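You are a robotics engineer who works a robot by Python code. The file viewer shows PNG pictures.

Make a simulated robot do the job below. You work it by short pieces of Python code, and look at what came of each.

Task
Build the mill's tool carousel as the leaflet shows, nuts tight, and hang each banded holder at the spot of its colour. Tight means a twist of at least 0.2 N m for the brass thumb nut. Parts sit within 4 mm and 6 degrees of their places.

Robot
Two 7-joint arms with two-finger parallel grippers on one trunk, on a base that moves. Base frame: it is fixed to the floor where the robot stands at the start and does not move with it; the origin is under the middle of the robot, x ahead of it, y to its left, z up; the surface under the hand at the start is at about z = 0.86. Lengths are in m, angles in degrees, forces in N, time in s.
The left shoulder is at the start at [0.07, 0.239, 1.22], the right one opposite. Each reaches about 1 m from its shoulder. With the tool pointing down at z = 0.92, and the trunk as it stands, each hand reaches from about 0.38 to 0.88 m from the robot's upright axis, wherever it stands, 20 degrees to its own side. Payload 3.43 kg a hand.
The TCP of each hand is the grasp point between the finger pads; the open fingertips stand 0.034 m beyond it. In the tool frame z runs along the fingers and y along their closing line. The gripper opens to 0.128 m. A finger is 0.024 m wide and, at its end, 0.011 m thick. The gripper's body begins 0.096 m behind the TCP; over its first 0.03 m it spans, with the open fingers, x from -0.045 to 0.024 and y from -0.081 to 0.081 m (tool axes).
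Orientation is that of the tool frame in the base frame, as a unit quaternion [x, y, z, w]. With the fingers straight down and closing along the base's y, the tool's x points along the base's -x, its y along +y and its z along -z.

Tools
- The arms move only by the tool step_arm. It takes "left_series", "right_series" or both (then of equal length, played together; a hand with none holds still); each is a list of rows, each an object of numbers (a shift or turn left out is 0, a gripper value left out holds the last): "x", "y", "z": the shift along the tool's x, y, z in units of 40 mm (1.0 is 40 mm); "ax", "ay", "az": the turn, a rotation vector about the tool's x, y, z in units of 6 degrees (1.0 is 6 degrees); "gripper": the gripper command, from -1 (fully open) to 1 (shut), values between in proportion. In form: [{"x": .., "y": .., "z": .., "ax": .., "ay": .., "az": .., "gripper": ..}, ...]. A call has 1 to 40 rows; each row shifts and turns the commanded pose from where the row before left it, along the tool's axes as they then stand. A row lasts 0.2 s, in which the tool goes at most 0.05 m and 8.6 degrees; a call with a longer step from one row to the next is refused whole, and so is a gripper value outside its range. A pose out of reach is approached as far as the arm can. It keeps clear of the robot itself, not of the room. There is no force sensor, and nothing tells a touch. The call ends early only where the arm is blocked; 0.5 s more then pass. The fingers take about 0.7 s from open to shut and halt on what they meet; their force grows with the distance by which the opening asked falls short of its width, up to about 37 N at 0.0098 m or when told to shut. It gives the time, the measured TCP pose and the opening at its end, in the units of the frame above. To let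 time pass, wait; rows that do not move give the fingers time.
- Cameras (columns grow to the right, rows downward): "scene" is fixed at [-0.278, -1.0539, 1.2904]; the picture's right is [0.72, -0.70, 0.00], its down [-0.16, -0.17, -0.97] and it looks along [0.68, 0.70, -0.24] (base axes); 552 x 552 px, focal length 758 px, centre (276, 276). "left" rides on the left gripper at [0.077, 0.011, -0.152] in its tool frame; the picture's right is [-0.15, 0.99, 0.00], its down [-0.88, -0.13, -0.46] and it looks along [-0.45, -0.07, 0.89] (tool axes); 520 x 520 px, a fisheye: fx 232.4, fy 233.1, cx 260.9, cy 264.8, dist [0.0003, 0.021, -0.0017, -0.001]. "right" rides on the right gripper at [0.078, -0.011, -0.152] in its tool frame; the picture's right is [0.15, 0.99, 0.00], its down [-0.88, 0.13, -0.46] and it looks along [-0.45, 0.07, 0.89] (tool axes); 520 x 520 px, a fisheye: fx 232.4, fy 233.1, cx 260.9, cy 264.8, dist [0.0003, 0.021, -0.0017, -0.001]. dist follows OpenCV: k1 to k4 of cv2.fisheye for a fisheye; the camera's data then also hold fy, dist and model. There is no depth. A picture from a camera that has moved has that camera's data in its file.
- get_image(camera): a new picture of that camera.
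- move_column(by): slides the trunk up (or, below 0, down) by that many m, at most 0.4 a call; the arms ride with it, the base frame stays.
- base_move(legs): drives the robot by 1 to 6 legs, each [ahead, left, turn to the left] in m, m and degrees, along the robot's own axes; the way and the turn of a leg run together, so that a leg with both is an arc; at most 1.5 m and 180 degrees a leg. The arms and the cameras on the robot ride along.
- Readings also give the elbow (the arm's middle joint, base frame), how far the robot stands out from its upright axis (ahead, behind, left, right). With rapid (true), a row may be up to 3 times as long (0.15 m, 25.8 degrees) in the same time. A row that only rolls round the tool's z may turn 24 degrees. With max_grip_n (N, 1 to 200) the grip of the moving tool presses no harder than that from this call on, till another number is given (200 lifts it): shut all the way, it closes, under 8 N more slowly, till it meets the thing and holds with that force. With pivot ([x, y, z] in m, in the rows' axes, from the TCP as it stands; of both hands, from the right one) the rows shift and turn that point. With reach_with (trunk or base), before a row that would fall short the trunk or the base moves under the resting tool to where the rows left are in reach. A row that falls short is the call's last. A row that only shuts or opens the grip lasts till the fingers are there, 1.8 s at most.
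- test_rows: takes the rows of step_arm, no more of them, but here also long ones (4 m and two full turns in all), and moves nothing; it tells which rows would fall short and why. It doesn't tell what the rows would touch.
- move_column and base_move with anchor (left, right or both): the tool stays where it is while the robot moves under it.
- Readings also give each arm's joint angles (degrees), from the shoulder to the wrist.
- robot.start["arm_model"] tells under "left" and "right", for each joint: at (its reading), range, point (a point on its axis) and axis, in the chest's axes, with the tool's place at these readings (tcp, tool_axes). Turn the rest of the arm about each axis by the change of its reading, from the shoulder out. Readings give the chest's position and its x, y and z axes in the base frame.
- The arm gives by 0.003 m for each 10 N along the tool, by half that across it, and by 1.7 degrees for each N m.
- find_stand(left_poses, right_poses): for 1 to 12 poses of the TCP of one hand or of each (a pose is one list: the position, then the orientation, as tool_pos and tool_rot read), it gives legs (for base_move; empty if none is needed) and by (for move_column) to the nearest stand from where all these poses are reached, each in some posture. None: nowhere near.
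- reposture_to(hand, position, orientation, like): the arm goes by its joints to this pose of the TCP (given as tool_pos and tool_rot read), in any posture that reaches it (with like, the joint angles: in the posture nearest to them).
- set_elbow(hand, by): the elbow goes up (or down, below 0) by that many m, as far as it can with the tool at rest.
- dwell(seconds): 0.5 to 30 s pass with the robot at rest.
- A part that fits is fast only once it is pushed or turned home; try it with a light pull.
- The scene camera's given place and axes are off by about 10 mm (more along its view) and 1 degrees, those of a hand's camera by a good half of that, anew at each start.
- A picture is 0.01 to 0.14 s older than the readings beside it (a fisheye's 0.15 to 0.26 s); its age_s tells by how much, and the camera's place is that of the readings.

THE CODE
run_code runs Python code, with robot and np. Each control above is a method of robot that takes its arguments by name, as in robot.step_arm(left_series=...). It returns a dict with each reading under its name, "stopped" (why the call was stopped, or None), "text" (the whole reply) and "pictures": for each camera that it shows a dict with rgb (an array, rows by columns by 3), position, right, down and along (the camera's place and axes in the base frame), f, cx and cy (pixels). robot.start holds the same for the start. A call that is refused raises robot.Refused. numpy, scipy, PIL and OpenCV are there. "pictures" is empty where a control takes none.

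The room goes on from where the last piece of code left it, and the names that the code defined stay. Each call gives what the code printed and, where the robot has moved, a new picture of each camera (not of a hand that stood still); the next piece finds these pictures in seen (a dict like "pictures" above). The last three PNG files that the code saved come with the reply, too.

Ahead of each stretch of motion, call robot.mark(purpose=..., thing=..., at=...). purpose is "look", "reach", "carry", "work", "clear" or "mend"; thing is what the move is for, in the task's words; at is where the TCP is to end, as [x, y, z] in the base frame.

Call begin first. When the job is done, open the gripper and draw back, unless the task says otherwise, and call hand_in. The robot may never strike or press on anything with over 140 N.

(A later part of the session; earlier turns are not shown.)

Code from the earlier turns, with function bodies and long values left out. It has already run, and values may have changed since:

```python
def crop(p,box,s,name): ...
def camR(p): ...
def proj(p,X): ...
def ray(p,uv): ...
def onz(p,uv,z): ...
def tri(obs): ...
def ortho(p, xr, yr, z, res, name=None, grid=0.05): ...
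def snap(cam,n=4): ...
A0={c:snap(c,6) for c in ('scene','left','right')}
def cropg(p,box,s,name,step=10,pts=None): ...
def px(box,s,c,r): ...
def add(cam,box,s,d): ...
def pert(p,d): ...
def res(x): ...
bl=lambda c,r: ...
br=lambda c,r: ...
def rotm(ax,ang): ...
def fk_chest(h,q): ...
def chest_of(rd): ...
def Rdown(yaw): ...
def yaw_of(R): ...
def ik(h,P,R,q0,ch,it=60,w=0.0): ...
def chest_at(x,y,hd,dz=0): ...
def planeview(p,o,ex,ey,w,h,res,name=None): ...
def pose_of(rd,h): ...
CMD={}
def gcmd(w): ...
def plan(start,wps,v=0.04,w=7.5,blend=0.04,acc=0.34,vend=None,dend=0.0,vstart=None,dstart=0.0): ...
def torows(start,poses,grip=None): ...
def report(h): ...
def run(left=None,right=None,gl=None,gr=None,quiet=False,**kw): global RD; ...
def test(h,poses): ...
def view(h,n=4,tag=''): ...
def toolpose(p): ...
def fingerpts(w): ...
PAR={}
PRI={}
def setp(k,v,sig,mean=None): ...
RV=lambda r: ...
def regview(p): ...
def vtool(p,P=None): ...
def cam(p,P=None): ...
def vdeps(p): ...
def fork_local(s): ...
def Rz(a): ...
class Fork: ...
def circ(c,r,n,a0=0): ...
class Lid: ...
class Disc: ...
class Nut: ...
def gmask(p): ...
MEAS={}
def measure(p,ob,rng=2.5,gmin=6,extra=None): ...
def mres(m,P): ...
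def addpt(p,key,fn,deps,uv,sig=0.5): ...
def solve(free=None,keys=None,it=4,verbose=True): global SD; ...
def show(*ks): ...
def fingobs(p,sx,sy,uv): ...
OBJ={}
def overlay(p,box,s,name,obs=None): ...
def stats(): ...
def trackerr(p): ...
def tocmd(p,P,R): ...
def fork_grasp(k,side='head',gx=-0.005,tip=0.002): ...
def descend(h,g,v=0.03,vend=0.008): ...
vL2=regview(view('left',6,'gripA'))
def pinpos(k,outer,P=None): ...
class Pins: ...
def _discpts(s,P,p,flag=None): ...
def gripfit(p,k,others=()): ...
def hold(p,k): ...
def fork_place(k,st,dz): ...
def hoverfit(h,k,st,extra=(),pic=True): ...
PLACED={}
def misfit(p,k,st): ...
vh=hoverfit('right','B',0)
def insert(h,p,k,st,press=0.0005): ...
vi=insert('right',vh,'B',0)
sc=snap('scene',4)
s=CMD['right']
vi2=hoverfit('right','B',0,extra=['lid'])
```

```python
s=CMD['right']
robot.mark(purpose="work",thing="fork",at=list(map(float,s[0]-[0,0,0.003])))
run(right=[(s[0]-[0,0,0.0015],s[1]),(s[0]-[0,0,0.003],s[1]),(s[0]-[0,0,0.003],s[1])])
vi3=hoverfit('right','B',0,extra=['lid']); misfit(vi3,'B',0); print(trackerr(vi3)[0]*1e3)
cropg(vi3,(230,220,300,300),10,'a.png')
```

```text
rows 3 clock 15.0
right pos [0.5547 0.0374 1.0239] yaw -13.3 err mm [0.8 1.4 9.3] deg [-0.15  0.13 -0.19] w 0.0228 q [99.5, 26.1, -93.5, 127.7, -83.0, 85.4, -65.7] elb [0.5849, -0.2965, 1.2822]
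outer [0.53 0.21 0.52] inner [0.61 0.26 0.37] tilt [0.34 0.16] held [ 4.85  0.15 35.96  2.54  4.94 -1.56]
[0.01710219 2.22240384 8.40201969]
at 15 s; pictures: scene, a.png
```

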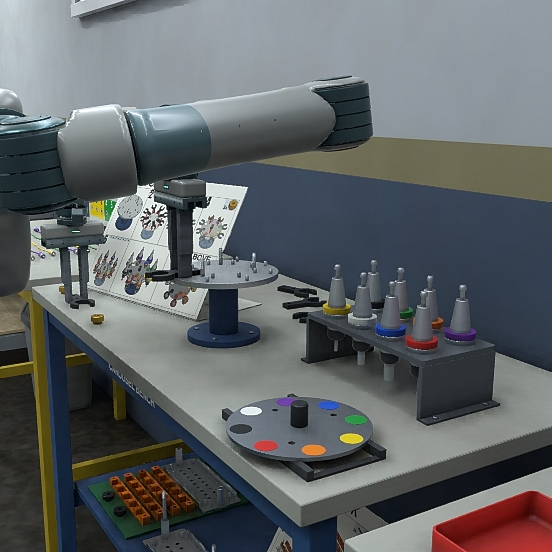

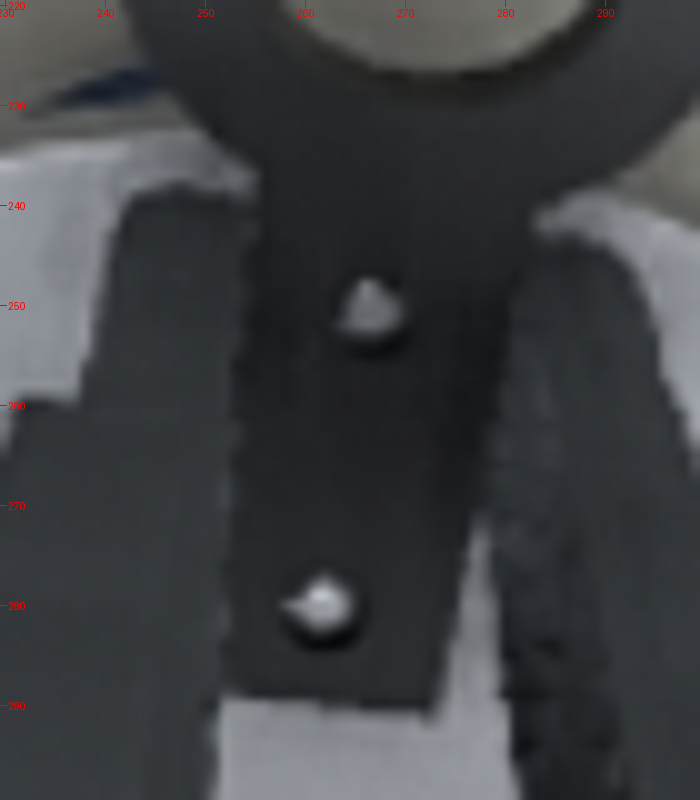

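```python
def seated(p,k,st):
    def fn(P):
        o,R=OBJ['h'+k].frame(P,p); return np.r_[(o-pinpos(st,1,P))/[0.0002,0.0002,0.0001],(o+R@[-0.030,0,0]-pinpos(st,0,P))/[0.0002,0.0002,0.0001],R[2,1]/0.003]
    MEAS[(p['id'],'seat')]=dict(p=p,fn=fn,deps=[p['id'],'h'+k,'disc','pins'])
    nm='p%d'%st; setp(nm,np.r_[pinpos(st,1)[:2],PAR['pins'][0]-st*np.pi/4],[0.0003,0.0003,0.01]); OBJ[nm]=Fork(nm,'disc'); PLACED[st]=nm
for q in (vi,vi2):
    for k in list(MEAS):
        if k[0]==q['id']: MEAS.pop(k)
PRI[vi3['id']][1][:3]=0.001
seated(vi3,'B',0); solve(it=2); show('fshape','disc','pins','mright'); misfit(vi3,'B',0); misfit(vh,'B',0)
def release(h,relief,w=0.042):
    s=CMD[h]; n=(s[0]+[0,0,relief],s[1]); return [n,n],{1:w},n
rel,gr,n=release('right',0.006)
gD=fork_grasp('D'); preD=(gD[0]+[0,-0.002,0.055],gD[1])
pr=rel+plan(n,[([n[0][0],n[0][1],1.085],n[1]),([0.87,-0.15,1.075],gD[1]),preD],blend=[0.03,0.07],vstart=0.015,dstart=0.005)
gr[6]=0.05
g=tocmd(vL2,*fork_place('A',7,0.014)); s=CMD['left']
pl=[s]*2+plan(s,[([s[0][0]-0.005,s[0][1],1.085],s[1]),([g[0][0],g[0][1],1.085],g[1]),g],blend=[0.07,0.03],vend=0.01,dend=0.003,vstart=0.015,dstart=0.005)
print(len(pr),len(pl),test('right',pr),test('left',pl))
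for a,b in zip(pr,pl): print(np.round(a[0],2),np.round(b[0],2))
```

```text
fshape [0.012  0.0399 0.036  0.0269 0.0164 0.0095 0.0301 0.0036] +- [0.     0.0001 0.0001 0.     0.     0.0002 0.0001 0.0001]
disc [0.638  0.0181 0.9867 0.1036] +- [0.0003 0.0002 0.0004 0.0001]
pins [ 2.9101e+00  6.2000e-02  9.2000e-02  3.5000e-03  8.0000e-03  4.0000e-04
 -0.0000e+00] +- [0.0011 0.0001 0.0001 0.     0.002  0.0001 0.0001]
mright [ 0.0073 -0.005  -0.003   0.0029 -0.008   0.0065] +- [0.0003 0.0002 0.0004 0.0009 0.001  0.0011]
outer [0.28 0.17 0.09] inner [ 0.35  0.2  -0.01] tilt [0.2  0.04] held [ 4.94  0.13 36.12  0.35  3.79 -0.21]
outer [-0.13  1.04 13.79] inner [-0.06  1.08 13.63] tilt [ 0.27 -0.13] held [ 4.94  0.13 36.12  0.35  3.79 -0.21]
19 23 every row is in reach left hand would fall short: row 17, 18, 19, 20, 21, 22 (row 17: the arm would meet the other arm; short by 0.023 m and 2.0 degrees; the last pose is in reach with the trunk moved by -0.35 m; with reach_with the robot looks for a place from which the rows are in reach)
[0.55 0.04 1.02] [0.57 0.45 0.89]
[0.55 0.04 1.02] [0.57 0.45 0.89]
[0.55 0.04 1.03] [0.57 0.45 0.9 ]
[0.55 0.04 1.05] [0.57 0.45 0.92]
[0.56 0.03 1.07] [0.57 0.45 0.95]
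[0.59 0.02 1.08] [0.57 0.45 0.99]
[ 0.62 -0.    1.08] [0.57 0.45 1.02]
[ 0.65 -0.02  1.08] [0.57 0.43 1.06]
[ 0.68 -0.04  1.08] [0.57 0.4  1.08]
[ 0.72 -0.06  1.08] [0.57 0.36 1.08]
[ 0.75 -0.08  1.08] [0.57 0.33 1.08]
[ 0.78 -0.1   1.08] [0.57 0.29 1.08]
[ 0.82 -0.12  1.08] [0.57 0.25 1.08]
[ 0.85 -0.14  1.07] [0.57 0.21 1.08]
[ 0.87 -0.15  1.04] [0.57 0.17 1.08]
[ 0.88 -0.15  1.01] [0.57 0.13 1.08]
[ 0.89 -0.16  0.97] [0.57 0.09 1.08]
[ 0.89 -0.16  0.96] [0.57 0.06 1.08]
[ 0.89 -0.16  0.95] [0.57 0.02 1.08]
at 15 s; pictures: scene
```

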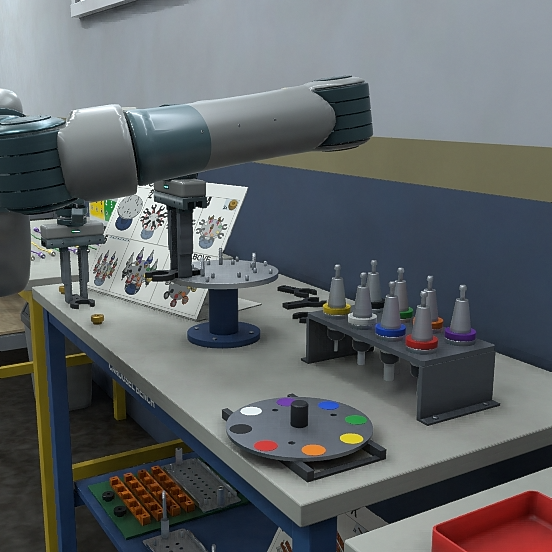

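```python
def test2(pl,pr):
    N=max(len(pl),len(pr)); pl=pl+[pl[-1]]*(N-len(pl)); pr=pr+[pr[-1]]*(N-len(pr))
    return robot.test_rows(left_series=torows(CMD['left'],pl)[:40],right_series=torows(CMD['right'],pr)[:40])['text']
t=test2(pl,pr); print(t)
if t.startswith('every'):
    robot.mark(purpose="carry",thing="fork",at=list(map(float,g[0])))
    run(left=pl,right=pr,gr=gr)
    vh=hoverfit('left','A',7); misfit(vh,'A',7)
    vD=regview(view('right',6,'preD'))
    overlay(vh,(120,120,400,360),4.5,'a.png')
```

```text
every row is in reach
rows 23 clock 21.2
left pos [ 0.5648 -0.0265  1.0365] yaw 31.4 err mm [-0.2  1.1  1.1] deg [ 0.12 -0.1  -0.07] w 0.0227 q [100.9, 0.0, -92.3, 104.9, -79.9, 85.2, -44.4] elb [0.6104, 0.3093, 1.2994]
right pos [ 0.8888 -0.1575  0.9504] yaw -73.6 err mm [-0.7  1.3  1.8] deg [ 0.16  0.02 -0.25] w 0.0496 q [91.4, 27.8, -98.4, 60.6, -85.1, 83.6, -73.8] elb [0.5871, -0.3093, 1.2256]
outer [-1.55 -0.31 13.15] inner [-1.46 -0.34 13.15] tilt [ 0.14 -0.25] held [ 5.140e+00 -2.000e-02  3.626e+01  4.500e-01  2.620e+00  1.030e+00]
at 21 s; pictures: scene, right, left, a.png
```

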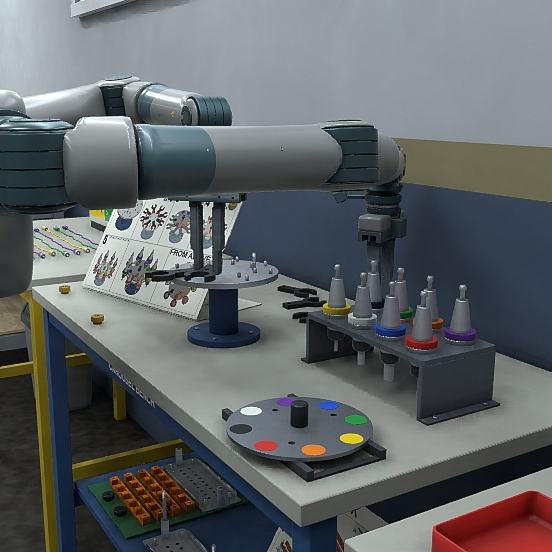

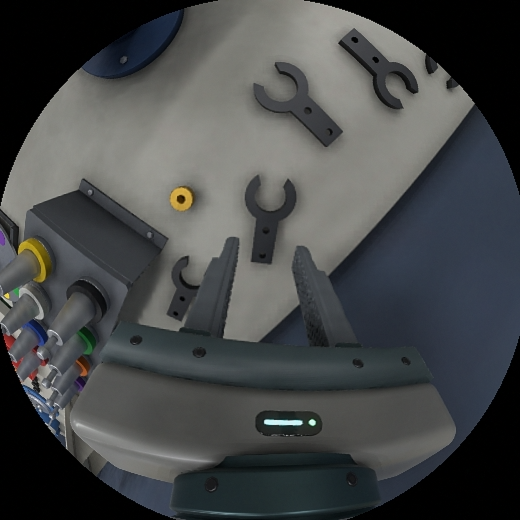

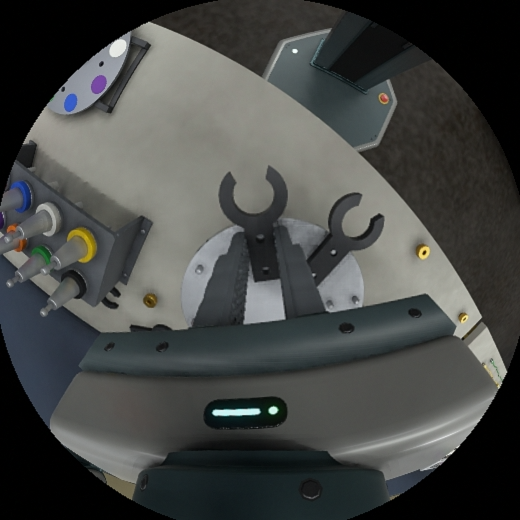

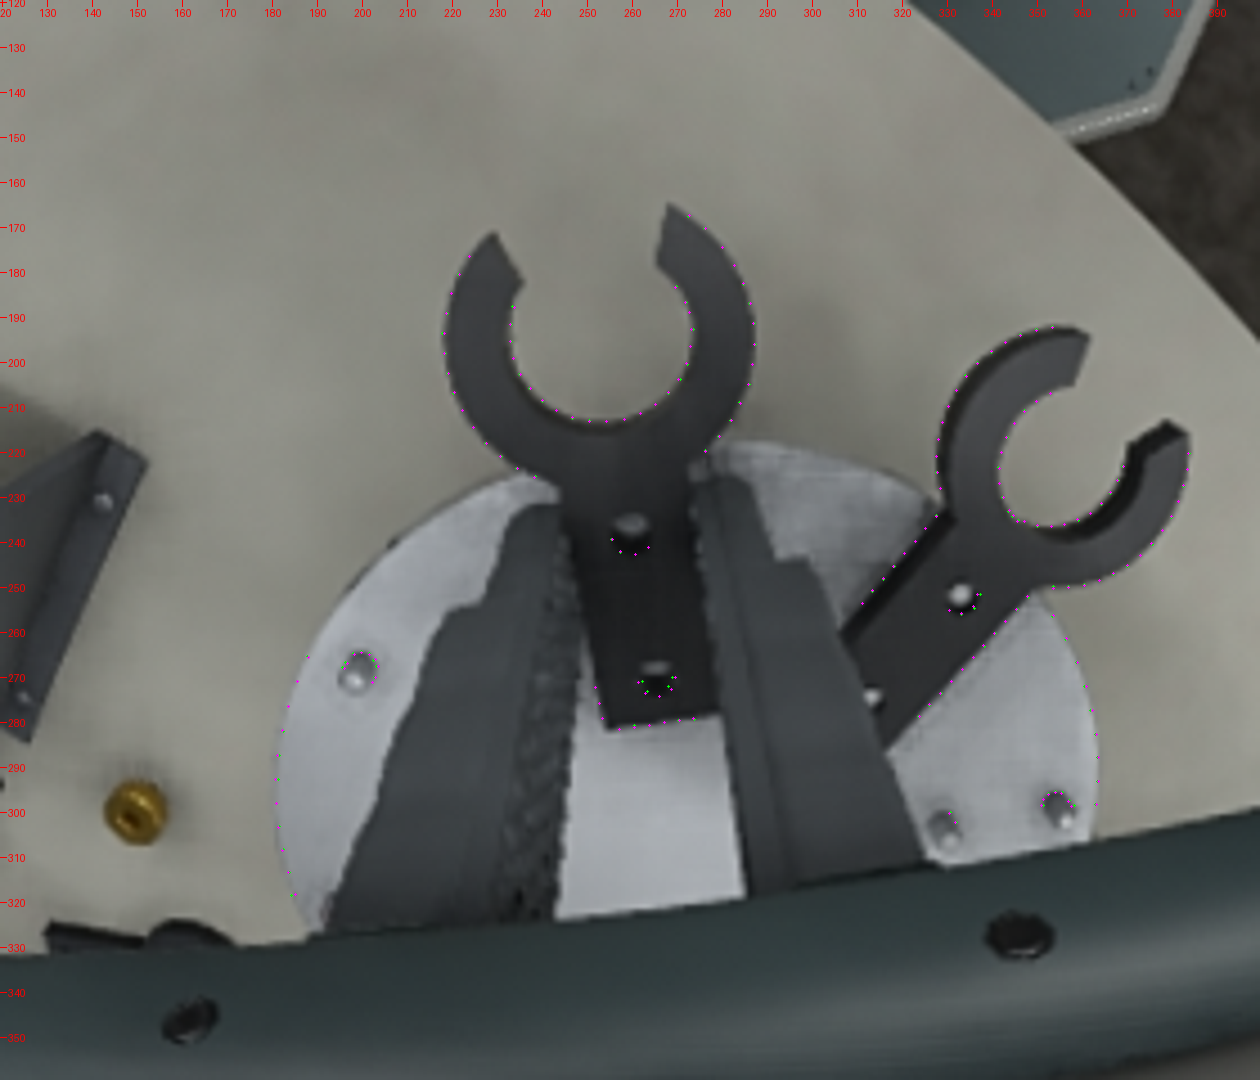

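```python
def fitview(p,obs,rngs=(3,2,1.5),free=()):
    for rng in rngs:
        for o in obs: measure(p,OBJ[o],rng)
        solve(free=[p['id']]+list(free),it=2)
fitview(vh,['lid','n1'],(2,),['hA'])
fitview(vD,['fD','fC','fE'],(4,3,2)); fitview(vD,['fD','fC','fE','fF','n3'],(4,3,2,1.5),['fF','n3'])
solve(it=2); misfit(vh,'A',7); show('mleft','mright','disc','pins','p0','fD','fF','fC','fE','n3','fshape',vh['id'],vD['id'])
overlay(vD,(140,20,440,330),3.5,'a.png'); cropg(vD,(160,180,205,220),16,'b.png')
```

```text
outer [-1.41 -0.13 13.26] inner [-1.32 -0.18 13.28] tilt [ 0.17 -0.34] held [ 5.24 -0.05 36.24  0.46  1.59  1.2 ]
mleft [-0.0053  0.0008 -0.0009  0.0018  0.0025  0.0104] +- [0.0003 0.0003 0.0003 0.0012 0.0012 0.001 ]
mright [ 0.0074 -0.005  -0.0033  0.0028 -0.0076  0.0071] +- [0.0003 0.0002 0.0003 0.0009 0.0009 0.001 ]
disc [0.6377 0.018  0.9871 0.1035] +- [0.0002 0.0002 0.0003 0.0001]
pins [ 2.9098e+00  6.2100e-02  9.2000e-02  3.5000e-03  8.0000e-03  4.0000e-04
 -0.0000e+00] +- [0.001  0.0001 0.0001 0.     0.002  0.0001 0.0001]
p0 [0.5487 0.0395 2.9107] +- [0.0002 0.0002 0.0023]
fD [ 0.8876 -0.1523  1.8652] +- [0.0004 0.0003 0.0018]
fF [ 0.8263 -0.281   1.4674] +- [0.0004 0.0005 0.003 ]
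fC [ 0.872  -0.0198  2.8212] +- [0.0003 0.0003 0.0017]
fE [ 0.9099  0.0734 -0.2646] +- [0.0004 0.0003 0.0021]
n3 [ 0.7912 -0.1542] +- [0.0003 0.0003]
fshape [0.012  0.0399 0.036  0.0269 0.0164 0.0097 0.03   0.0037] +- [0.     0.0001 0.0001 0.     0.     0.0001 0.0001 0.    ]
v13 [-0.0004 -0.0017 -0.0004 -0.0015 -0.0006 -0.0001] +- [0.0002 0.0002 0.0003 0.0012 0.0014 0.001 ]
v14 [ 0.0007  0.0006  0.0001  0.0012 -0.0011 -0.0005] +- [0.0004 0.0004 0.0003 0.0012 0.0016 0.001 ]
at 21 s; pictures: a.png, b.png
```

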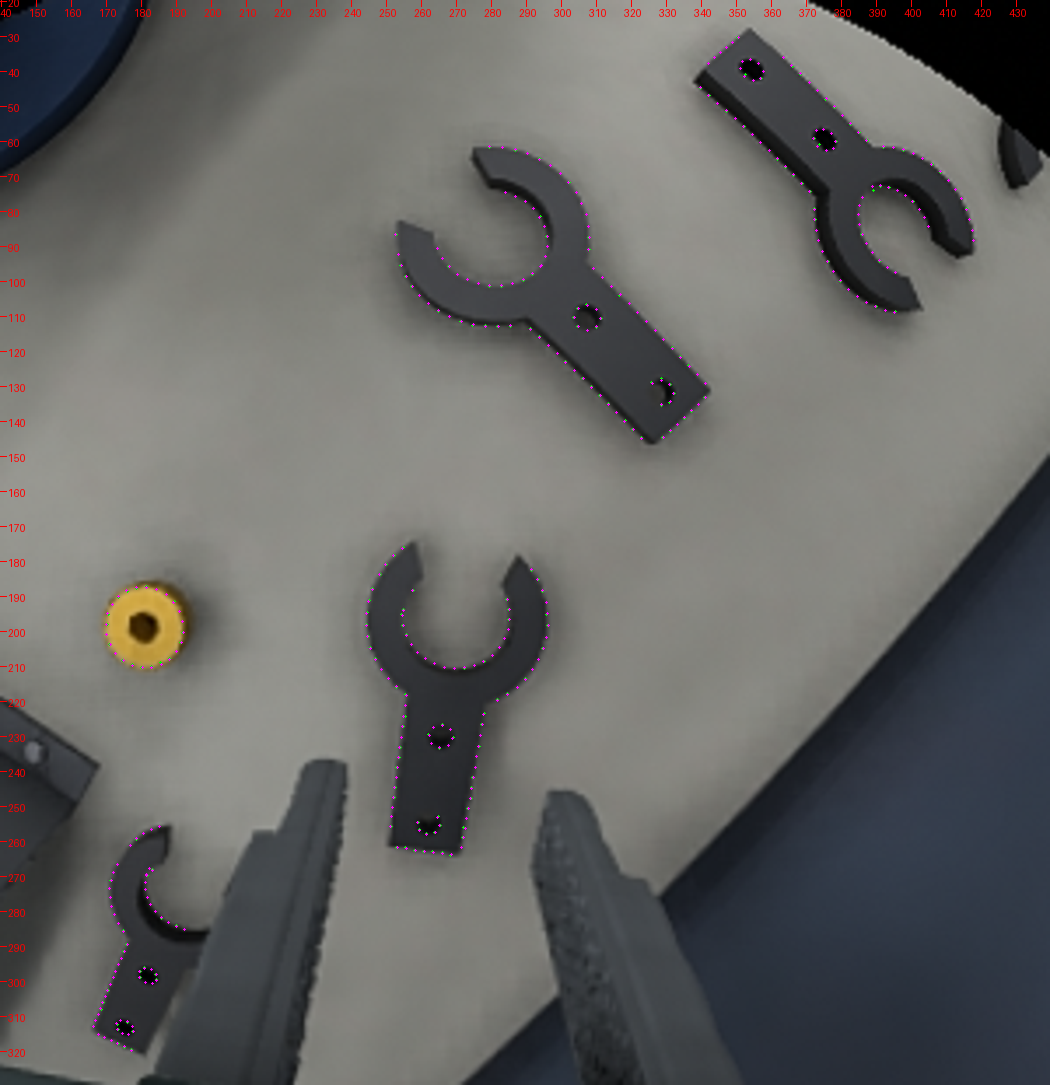

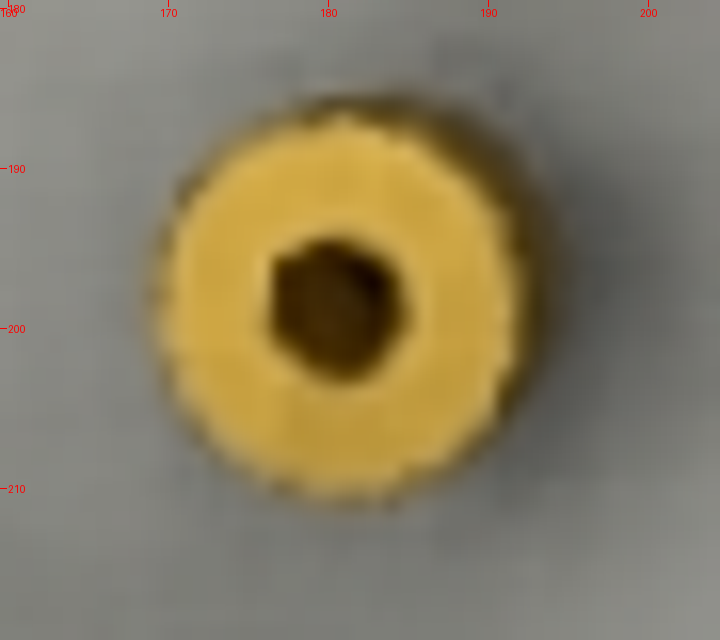

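```python
def insert_rows(p,k,st,press=0.006):
    g1=tocmd(p,*fork_place(k,st,0.0115)); g2=tocmd(p,*fork_place(k,st,-press))
    return [g1]+[(g1[0]+(g2[0]-g1[0])*t,g2[1]) for t in (0.08,0.25,0.45,0.65,0.85,1.0,1.0)]
pl=insert_rows(vh,'A',7)
gD=tocmd(vD,*fork_grasp('D')); pr=descend('right',gD); n=max(len(pl),len(pr))
robot.mark(purpose="carry",thing="fork",at=list(map(float,pl[-1][0]+[0,0,0.006])))
run(left=pl+[pl[-1]]*(n+1-len(pl)),right=pr+[pr[-1]]*(n+1-len(pr)),gr={n:0})
vi=hoverfit('left','A',7,extra=['n1']); misfit(vi,'A',7); print(trackerr(vi)[0]*1e3)
vD2=regview(view('right',6,'gripD')); gripfit(vD2,'D',['fC','n3']); hold(vD2,'D')
cropg(vi,(200,190,350,310),7,'a.png')
```

```text
rows 9 clock 23.9
left pos [ 0.5653 -0.0266  1.0235] yaw 31.6 err mm [-1.   0.7  7.3] deg [-0.06 -0.2  -0.1 ] w 0.0227 q [99.7, 0.3, -93.2, 105.3, -81.7, 84.1, -44.2] elb [0.6109, 0.3095, 1.2927]
right pos [ 0.8885 -0.1579  0.8945] yaw -73.2 err mm [-0.7  0.7  2.7] deg [ 0.38 -0.08 -0.3 ] w 0.0226 q [86.9, 27.0, -99.1, 58.9, -87.1, 79.3, -74.9] elb [0.5855, -0.3054, 1.193]
outer [-0.04  0.35  0.47] inner [0.05 0.29 0.46] tilt [-0.1   0.23] held [ 5.24 -0.06 36.19  0.84  1.73  1.43]
[-2.0628917   0.26327013  7.5675127 ]
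hD [ 5.35  0.17 36.02] [[1.0, 0.0016, 0.001], [0.0016, -1.0, 0.0025], [0.001, -0.0025, -1.0]]
at 24 s; pictures: scene, right, left, a.png
```

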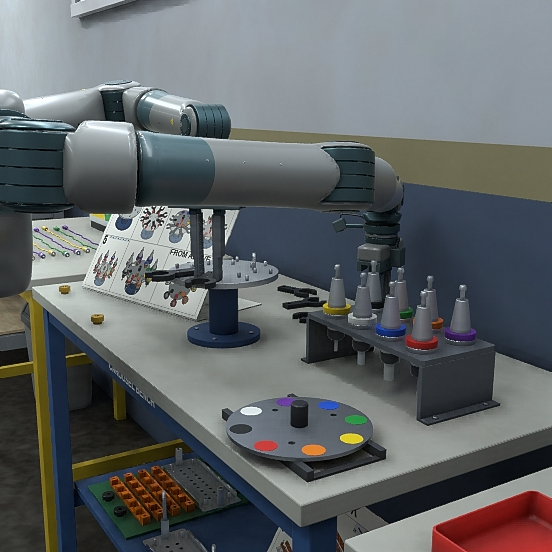

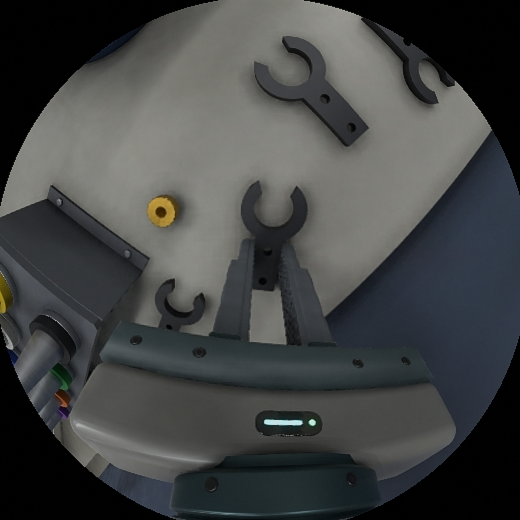

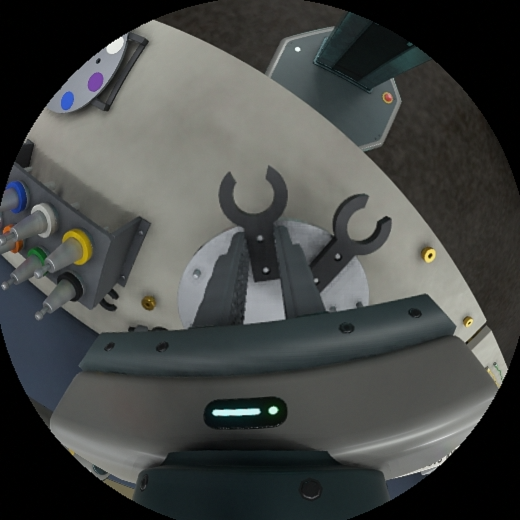

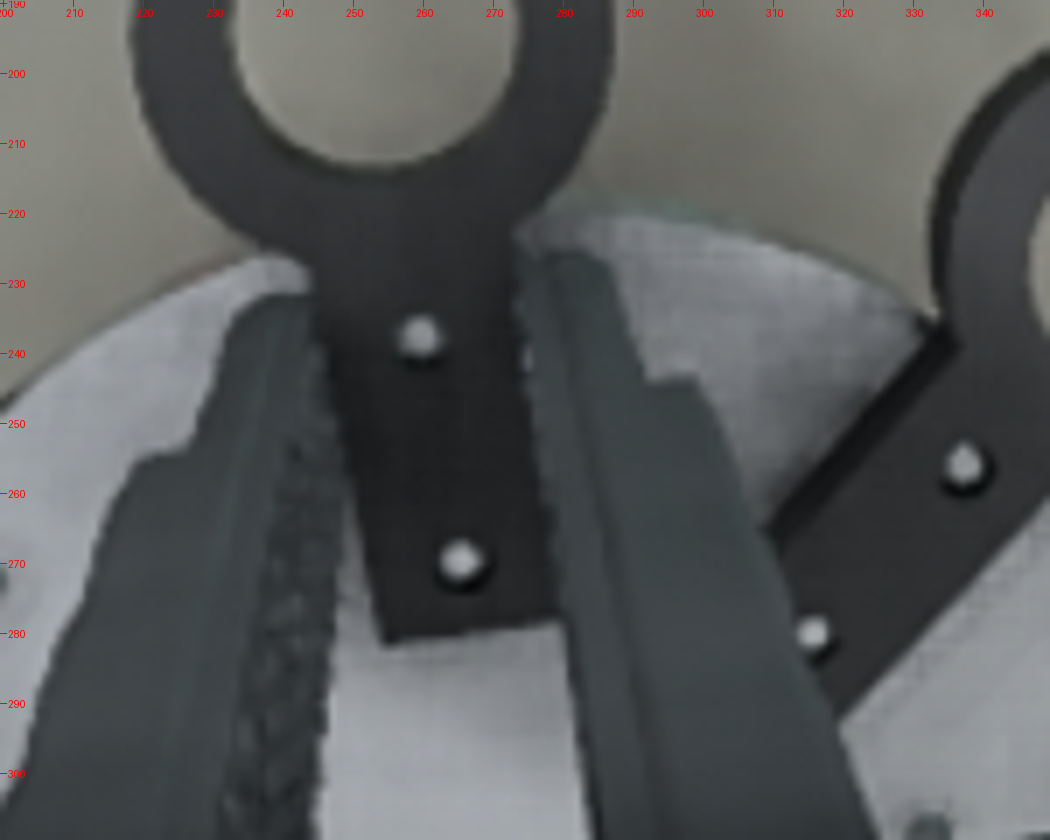

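```python
PRI[vi['id']][1][:3]=0.001
seated(vi,'A',7); solve(it=2); show('fshape','disc','pins','mleft')
rel,gl,n=release('left',0.006)
pl=rel+plan(n,[([n[0][0],n[0][1],1.10],n[1]),([0.70,0.24,1.19],Rdown(65)),([0.84,0.41,1.195],Rdown(90))],blend=[0.04,0.1],vstart=0.015,dstart=0.005)
g=tocmd(vD2,*fork_place('D',2,0.014)); s=CMD['right']
pr=[s]*4+plan(s,[([s[0][0]-0.005,s[0][1]+0.005,1.085],s[1]),([g[0][0],g[0][1],1.085],g[1]),g],blend=[0.06,0.03],vend=0.01,dend=0.003,vstart=0.015,dstart=0.005)
t=test2(pl,pr); print(t,len(pl),len(pr))
if t.startswith('every'):
    robot.mark(purpose="carry",thing="fork",at=list(map(float,g[0])))
    run(left=pl,right=pr,gl=gl)
    vh=hoverfit('right','D',2); misfit(vh,'D',2)
    vH=regview(view('left',6,'lookH'))
    overlay(vh,(120,120,400,360),4,'a.png'); ortho(cam(vH),(0.75,1.2),(-0.1,0.8),0.866,0.0007,'b.png',0.05)
```

```text
fshape [0.012  0.04   0.036  0.0269 0.0165 0.0097 0.03   0.0037] +- [0.     0.0001 0.0001 0.     0.     0.0001 0.0001 0.    ]
disc [0.6377 0.018  0.9872 0.1035] +- [0.0002 0.0002 0.0003 0.0001]
pins [ 2.9093e+00  6.2100e-02  9.2100e-02  3.5000e-03  8.0000e-03  4.0000e-04
 -0.0000e+00] +- [0.0009 0.0001 0.0001 0.     0.002  0.0001 0.0001]
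mleft [-0.0052  0.0008 -0.001   0.0021  0.0023  0.0106] +- [0.0003 0.0002 0.0003 0.0011 0.0011 0.0009]
every row is in reach 20 21
rows 21 clock 29.8
left pos [0.8385 0.4098 1.1958] yaw 89.8 err mm [-1.5 -0.2  0.8] deg [-0.32  0.16 -0.16] w 0.0415 q [109.8, 34.1, -92.8, 64.9, -78.4, 104.3, -58.3] elb [0.5402, 0.5521, 1.3483]
right pos [0.6601 0.1018 1.0388] yaw -103.0 err mm [ 1.3 -0.   3.8] deg [-0.04  0.3   0.02] w 0.0226 q [103.7, 16.5, -98.7, 104.4, -78.6, 82.5, 9.2] elb [0.597, -0.2315, 1.3182]
outer [ 1.52  0.49 13.67] inner [ 1.61  0.47 13.78] tilt [0.34 0.15] held [ 5.4   0.19 36.12  0.8   2.07 -1.32]
at 30 s; pictures: scene, right, left, a.png, b.png
```

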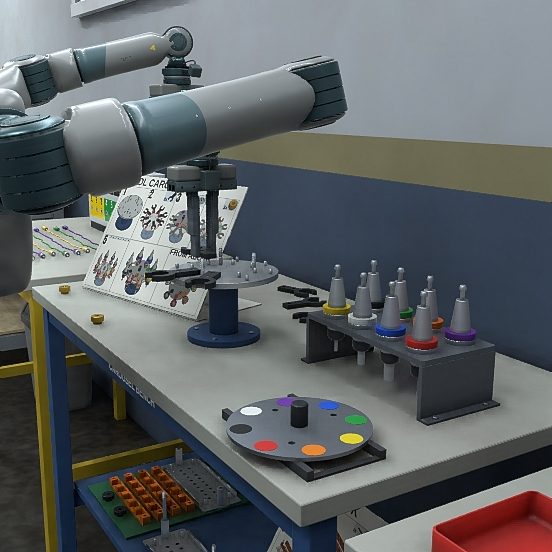

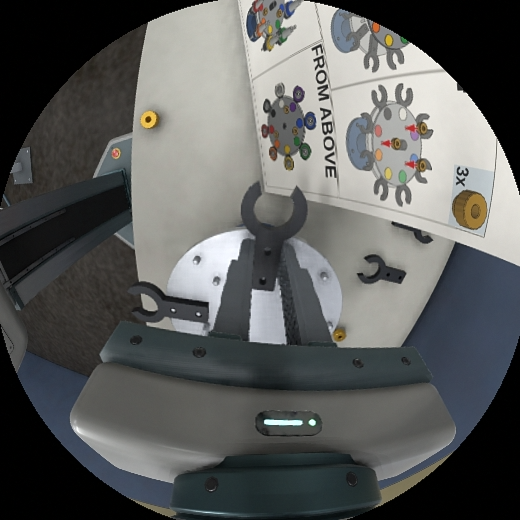

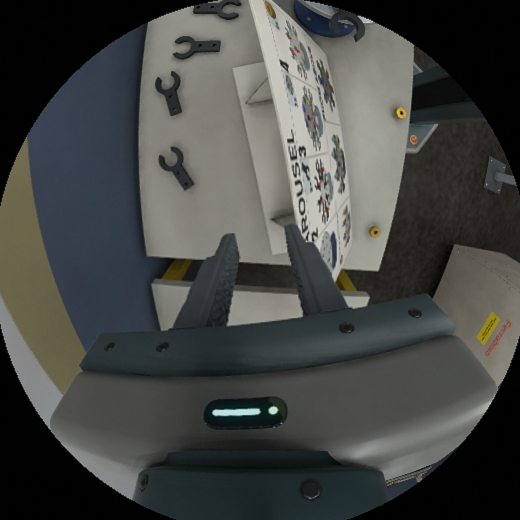

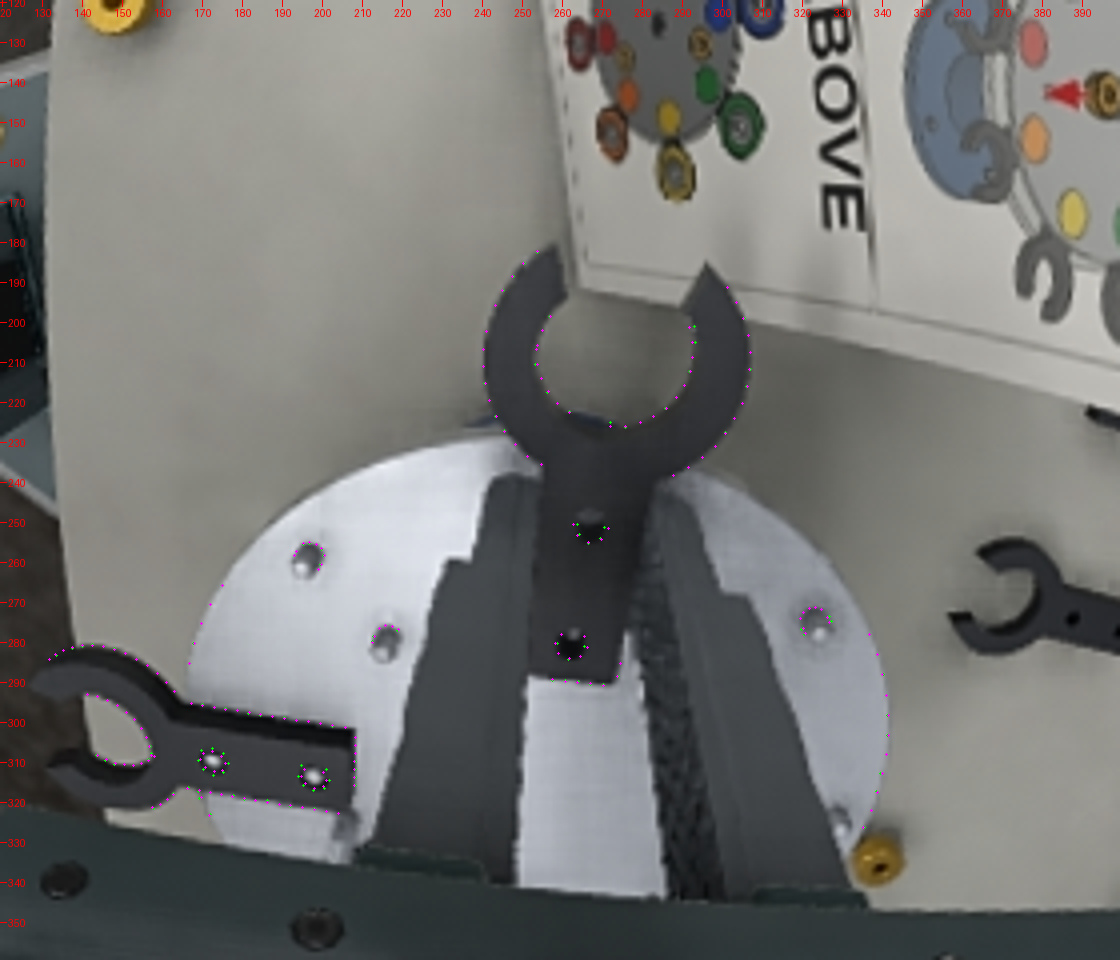

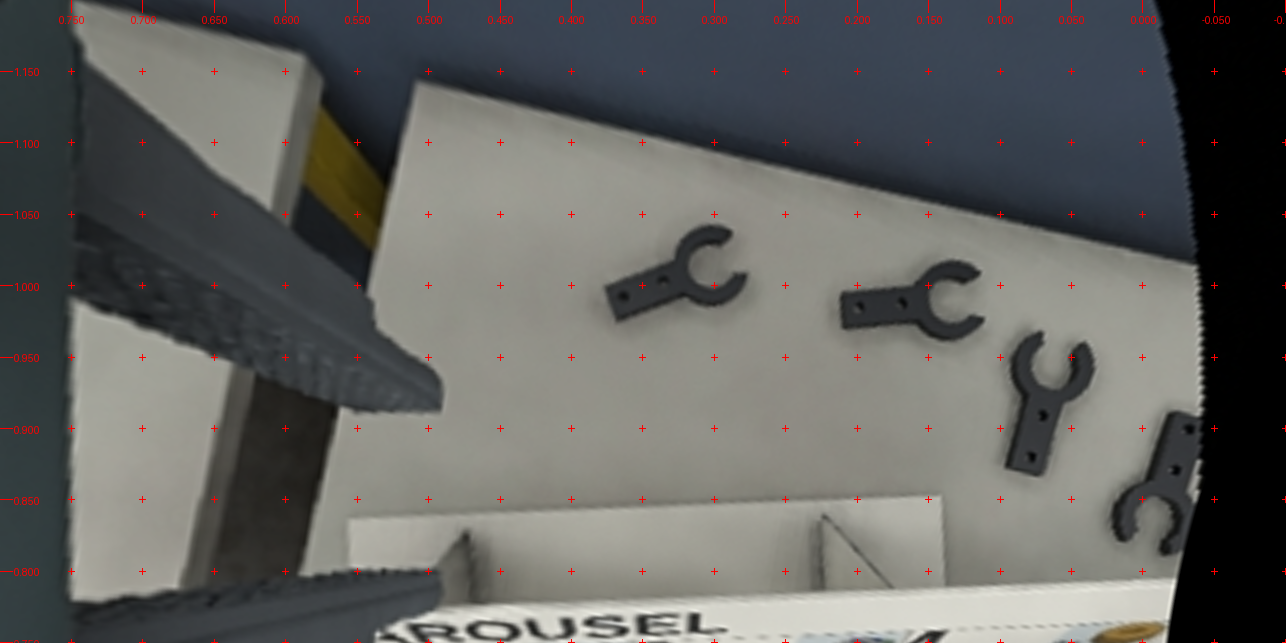

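```python
setp('fH',[1.0035,0.336,np.radians(-70)],[0.02,0.02,0.3]); OBJ['fH']=Fork('fH')
fitview(vH,['fG','fH','fE','n1','n2'],(3,2,1.5),['fH'])
fitview(vh,['fC','n1'],(2,),['hD']); solve(it=2); misfit(vh,'D',2); show('fH','fG','mright','mleft',vh['id'])
pr=insert_rows(vh,'D',2)
robot.mark(purpose="carry",thing="fork",at=list(map(float,pr[-1][0]+[0,0,0.006])))
run(right=pr)
vi=hoverfit('right','D',2,extra=['n1','fC']); misfit(vi,'D',2); print(trackerr(vi)[0]*1e3)
cropg(vi,(150,190,350,330),6,'a.png')
```

```text
outer [ 1.49  0.56 13.91] inner [ 1.59  0.52 14.03] tilt [0.22 0.17] held [ 5.48  0.19 36.1   0.69  2.67 -1.12]
fH [ 1.0034  0.3367 -1.2069] +- [0.0004 0.0004 0.0033]
fG [ 0.988   0.1708 -1.4795] +- [0.0003 0.0003 0.0029]
mright [ 0.0076 -0.0052 -0.0034  0.0017 -0.008   0.0077] +- [0.0002 0.0002 0.0003 0.0008 0.0008 0.0008]
mleft [-0.0051  0.0009 -0.0008  0.0026  0.0013  0.0107] +- [0.0003 0.0002 0.0003 0.001  0.001  0.0009]
v17 [ 0.0004  0.0012 -0.0004 -0.0004 -0.0033 -0.0024] +- [0.0002 0.0002 0.0002 0.0012 0.001  0.0008]
rows 8 clock 31.4
right pos [0.658  0.1012 1.0237] yaw -103.5 err mm [0.9 0.1 8.6] deg [ 0.09  0.32 -0.28] w 0.0226 q [102.4, 16.6, -99.3, 104.8, -80.1, 81.5, 10.1] elb [0.5992, -0.2322, 1.3028]
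outer [ 0.42 -0.15  0.4 ] inner [ 0.27 -0.13  0.33] tilt [ 0.11 -0.17] held [ 5.46  0.18 36.11  1.32  3.21 -1.05]
[0.87879806 0.70310418 8.91010795]
at 31 s; pictures: scene, right, a.png
```

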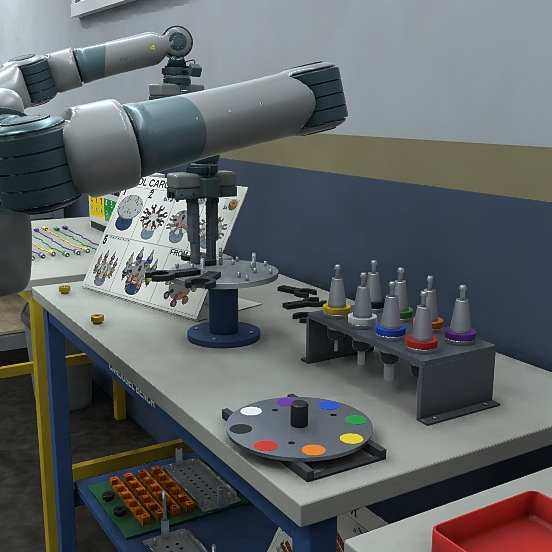

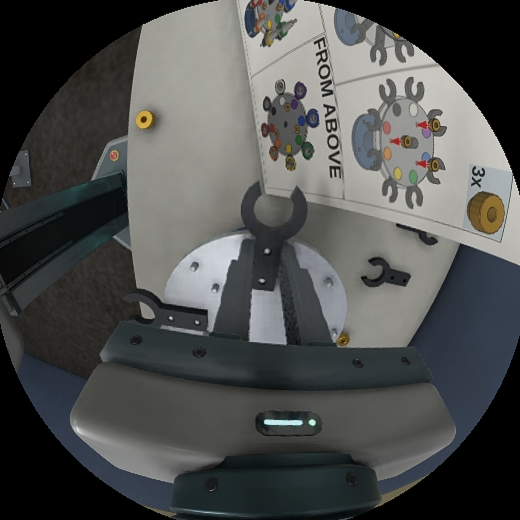

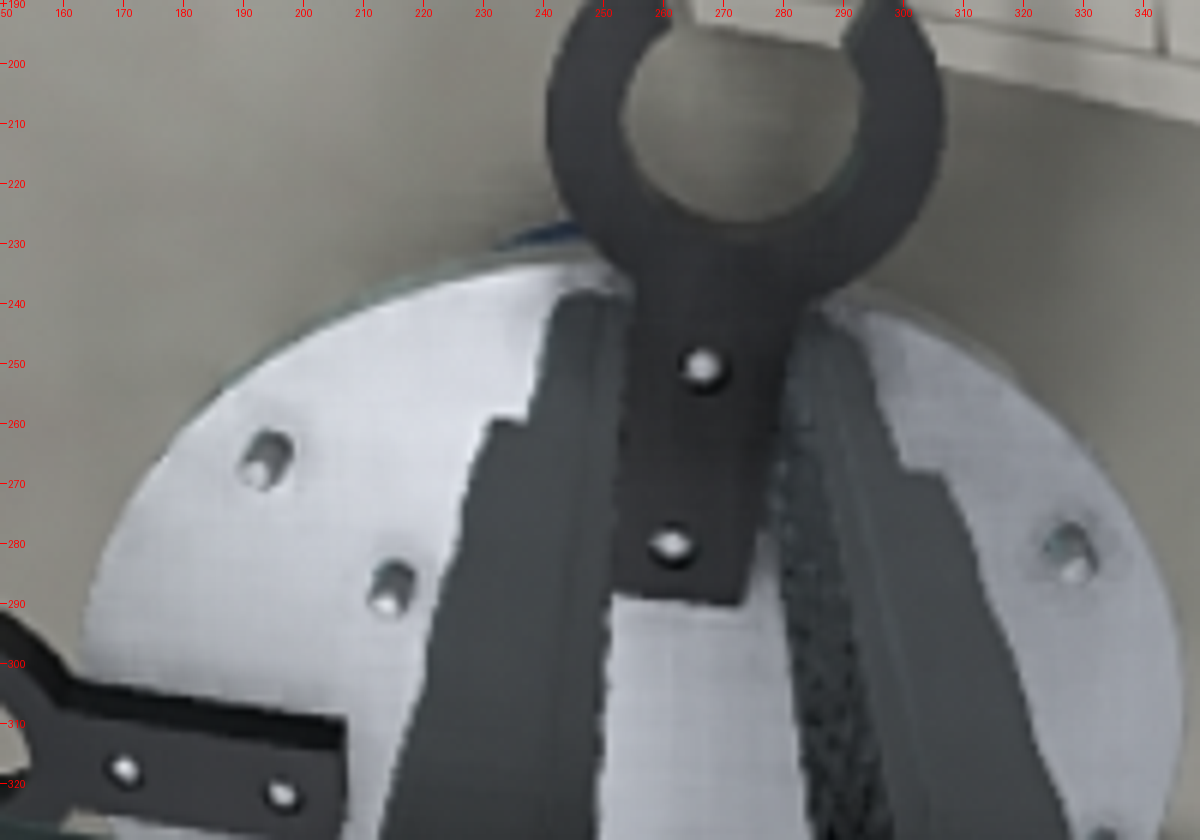

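```python
PRI[vi['id']][1][:3]=0.001
seated(vi,'D',2)
rel,gr,n=release('right',0.006)
gC=fork_grasp('C'); preC=(gC[0]+[0,-0.001,0.053],gC[1])
pr=rel+plan(n,[([n[0][0],n[0][1],1.085],n[1]),([0.875,-0.02,1.08],Rdown(-28)),preC],blend=[0.03,0.06],vstart=0.015,dstart=0.005)
gr[6]=0.05
t=test('right',pr); print(t)
robot.mark(purpose="reach",thing="fork",at=list(map(float,gC[0])))
run(right=pr,gr=gr)
vC=regview(view('right',6,'preC')); fitview(vC,['fC','n3','fE'],(4,3,2,1.5)); show(vC['id']); print(trackerr(vC)[0]*1e3)
cropg(vH,(0,0,420,330),3,'a.png',20); cropg(A0['scene'],(150,120,552,330),3,'b.png',20)
```

```text
every row is in reach
rows 19 clock 35.8
right pos [ 0.8757 -0.0233  0.9496] yaw -18.5 err mm [-0.9 -0.9  2.6] deg [ 0.23 -0.04 -0.15] w 0.05 q [90.0, 17.5, -95.6, 61.9, -87.3, 84.6, -117.0] elb [0.6082, -0.236, 1.2142]
v20 [ 0.0007  0.0003  0.0044 -0.0003 -0.0012 -0.0063] +- [0.0001 0.0001 0.0001 0.0012 0.0015 0.0005]
[ 0.06731316 -0.5234127   6.16850461]
at 36 s; pictures: scene, right, a.png, b.png
```

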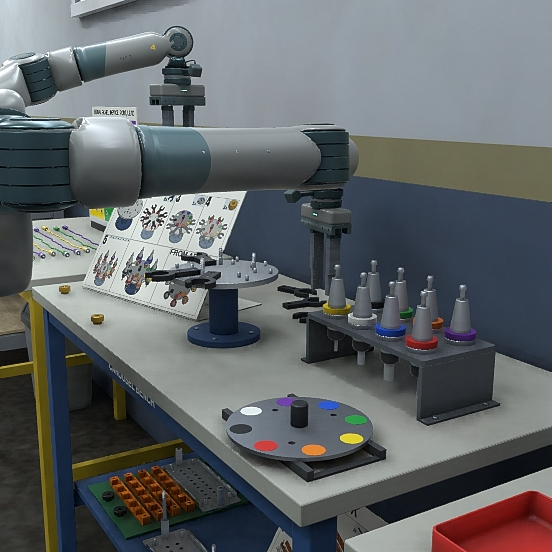

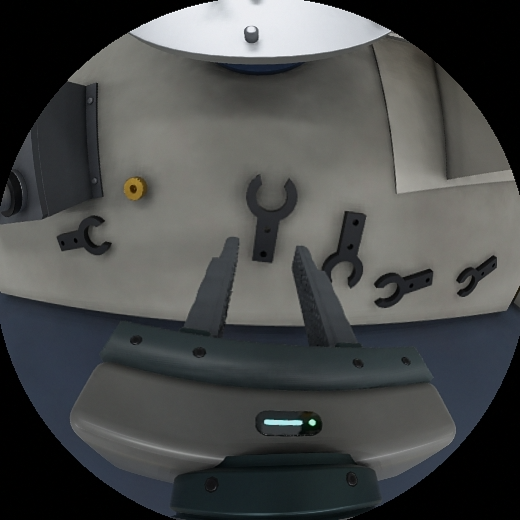

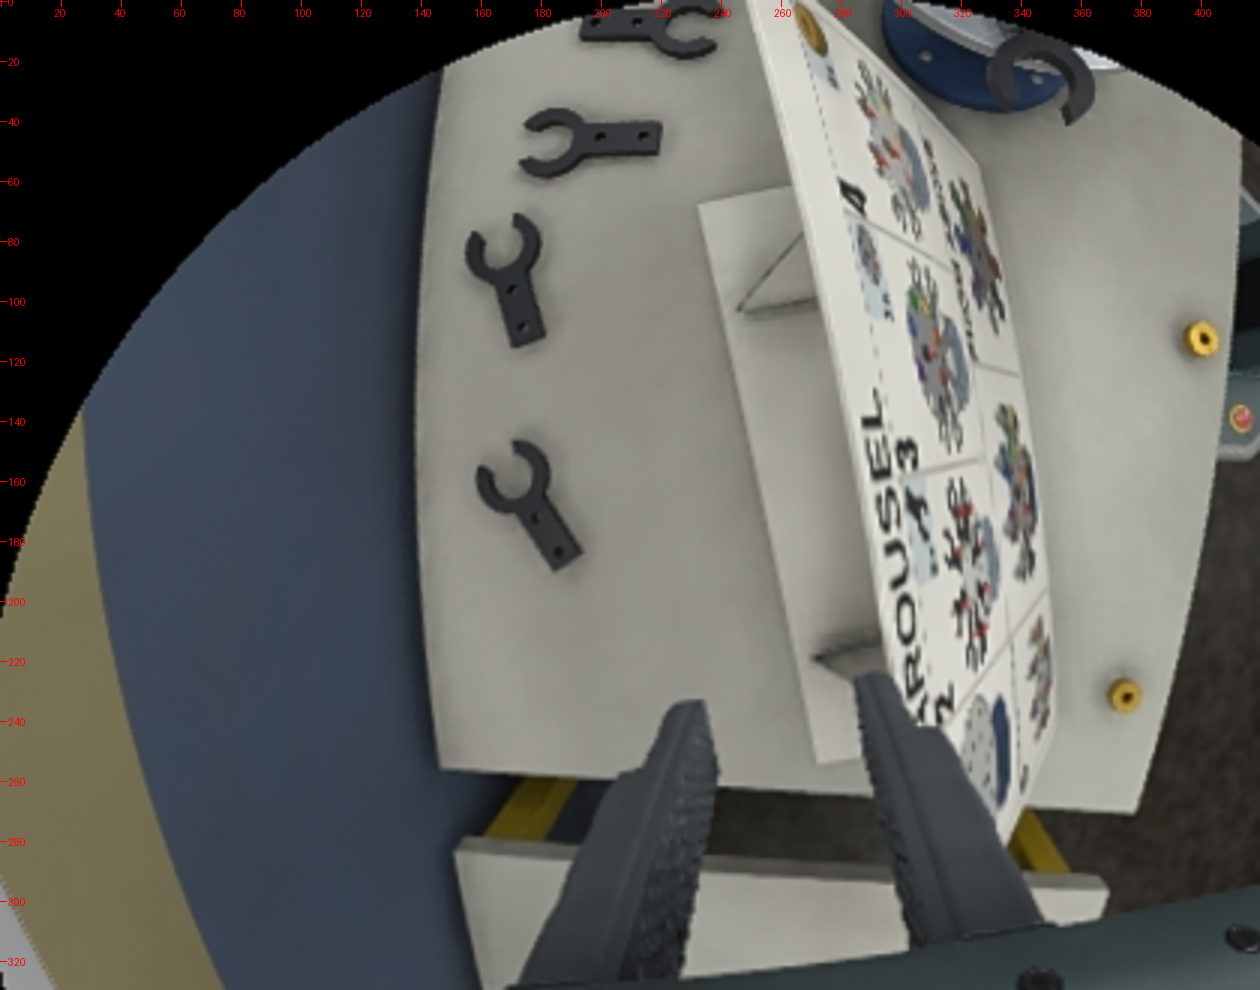

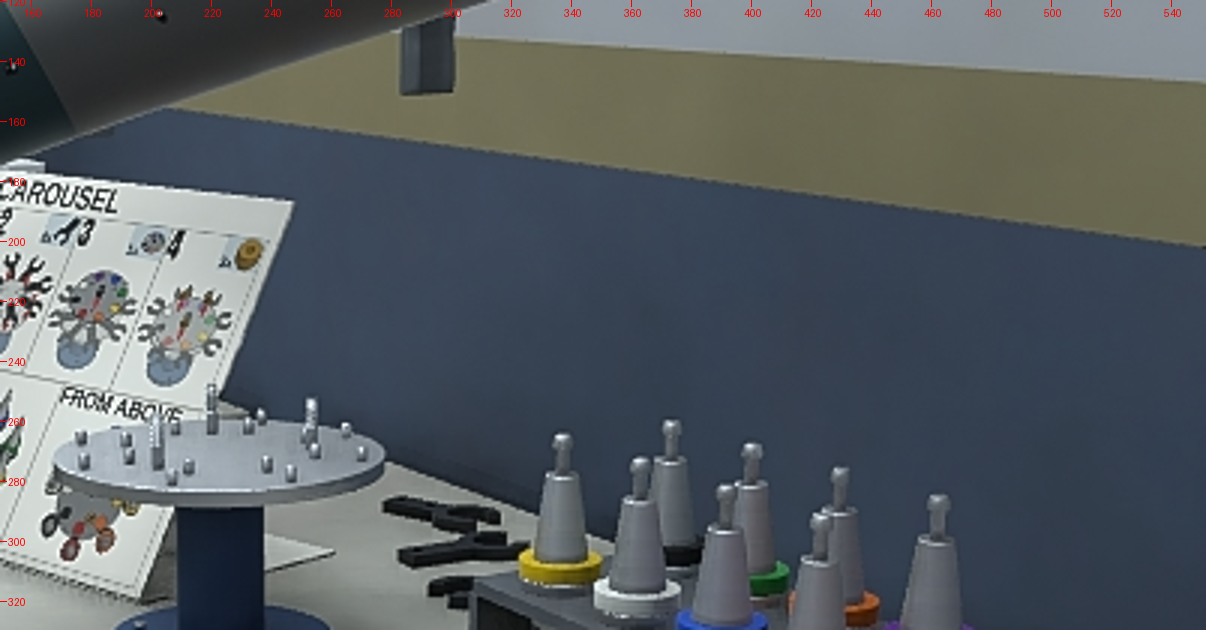

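```python
def vstats(p): print([(k[1],len(m['idx']),round(float(1.48*np.median(np.abs(mres(m,PAR)*m['sig']))),2)) for k,m in MEAS.items() if m['p'] is p and m.get('edge')])
vstats(vC); print(toolpose(vC)[0],vC['rd']['right_tool_pos'],vC['cmd'][0])
for o in ('fF','fG','fH','disc','pins'): print(o,measure(vC,OBJ[o],4))
vstats(vC)
overlay(vC,(40,10,510,330),2.7,'a.png'); overlay(vC,(220,160,440,320),5,'b.png')
```

```text
[('fC', 98, 0.2), ('n3', 24, 0.33), ('fE', 87, 0.14)]
[ 0.87630647 -0.02321018  0.94794815] [0.8757, -0.0233, 0.9496] [ 0.87661022 -0.02240578  0.94704004]
fF 98
fG 97
fH 97
disc 17
pins 9
[('fC', 98, 0.2), ('n3', 24, 0.33), ('fE', 87, 0.14), ('fF', 98, 0.33), ('fG', 97, 0.17), ('fH', 97, 0.36), ('disc', 17, 1.38), ('pins', 9, 0.25)]
at 36 s; pictures: a.png, b.png
```

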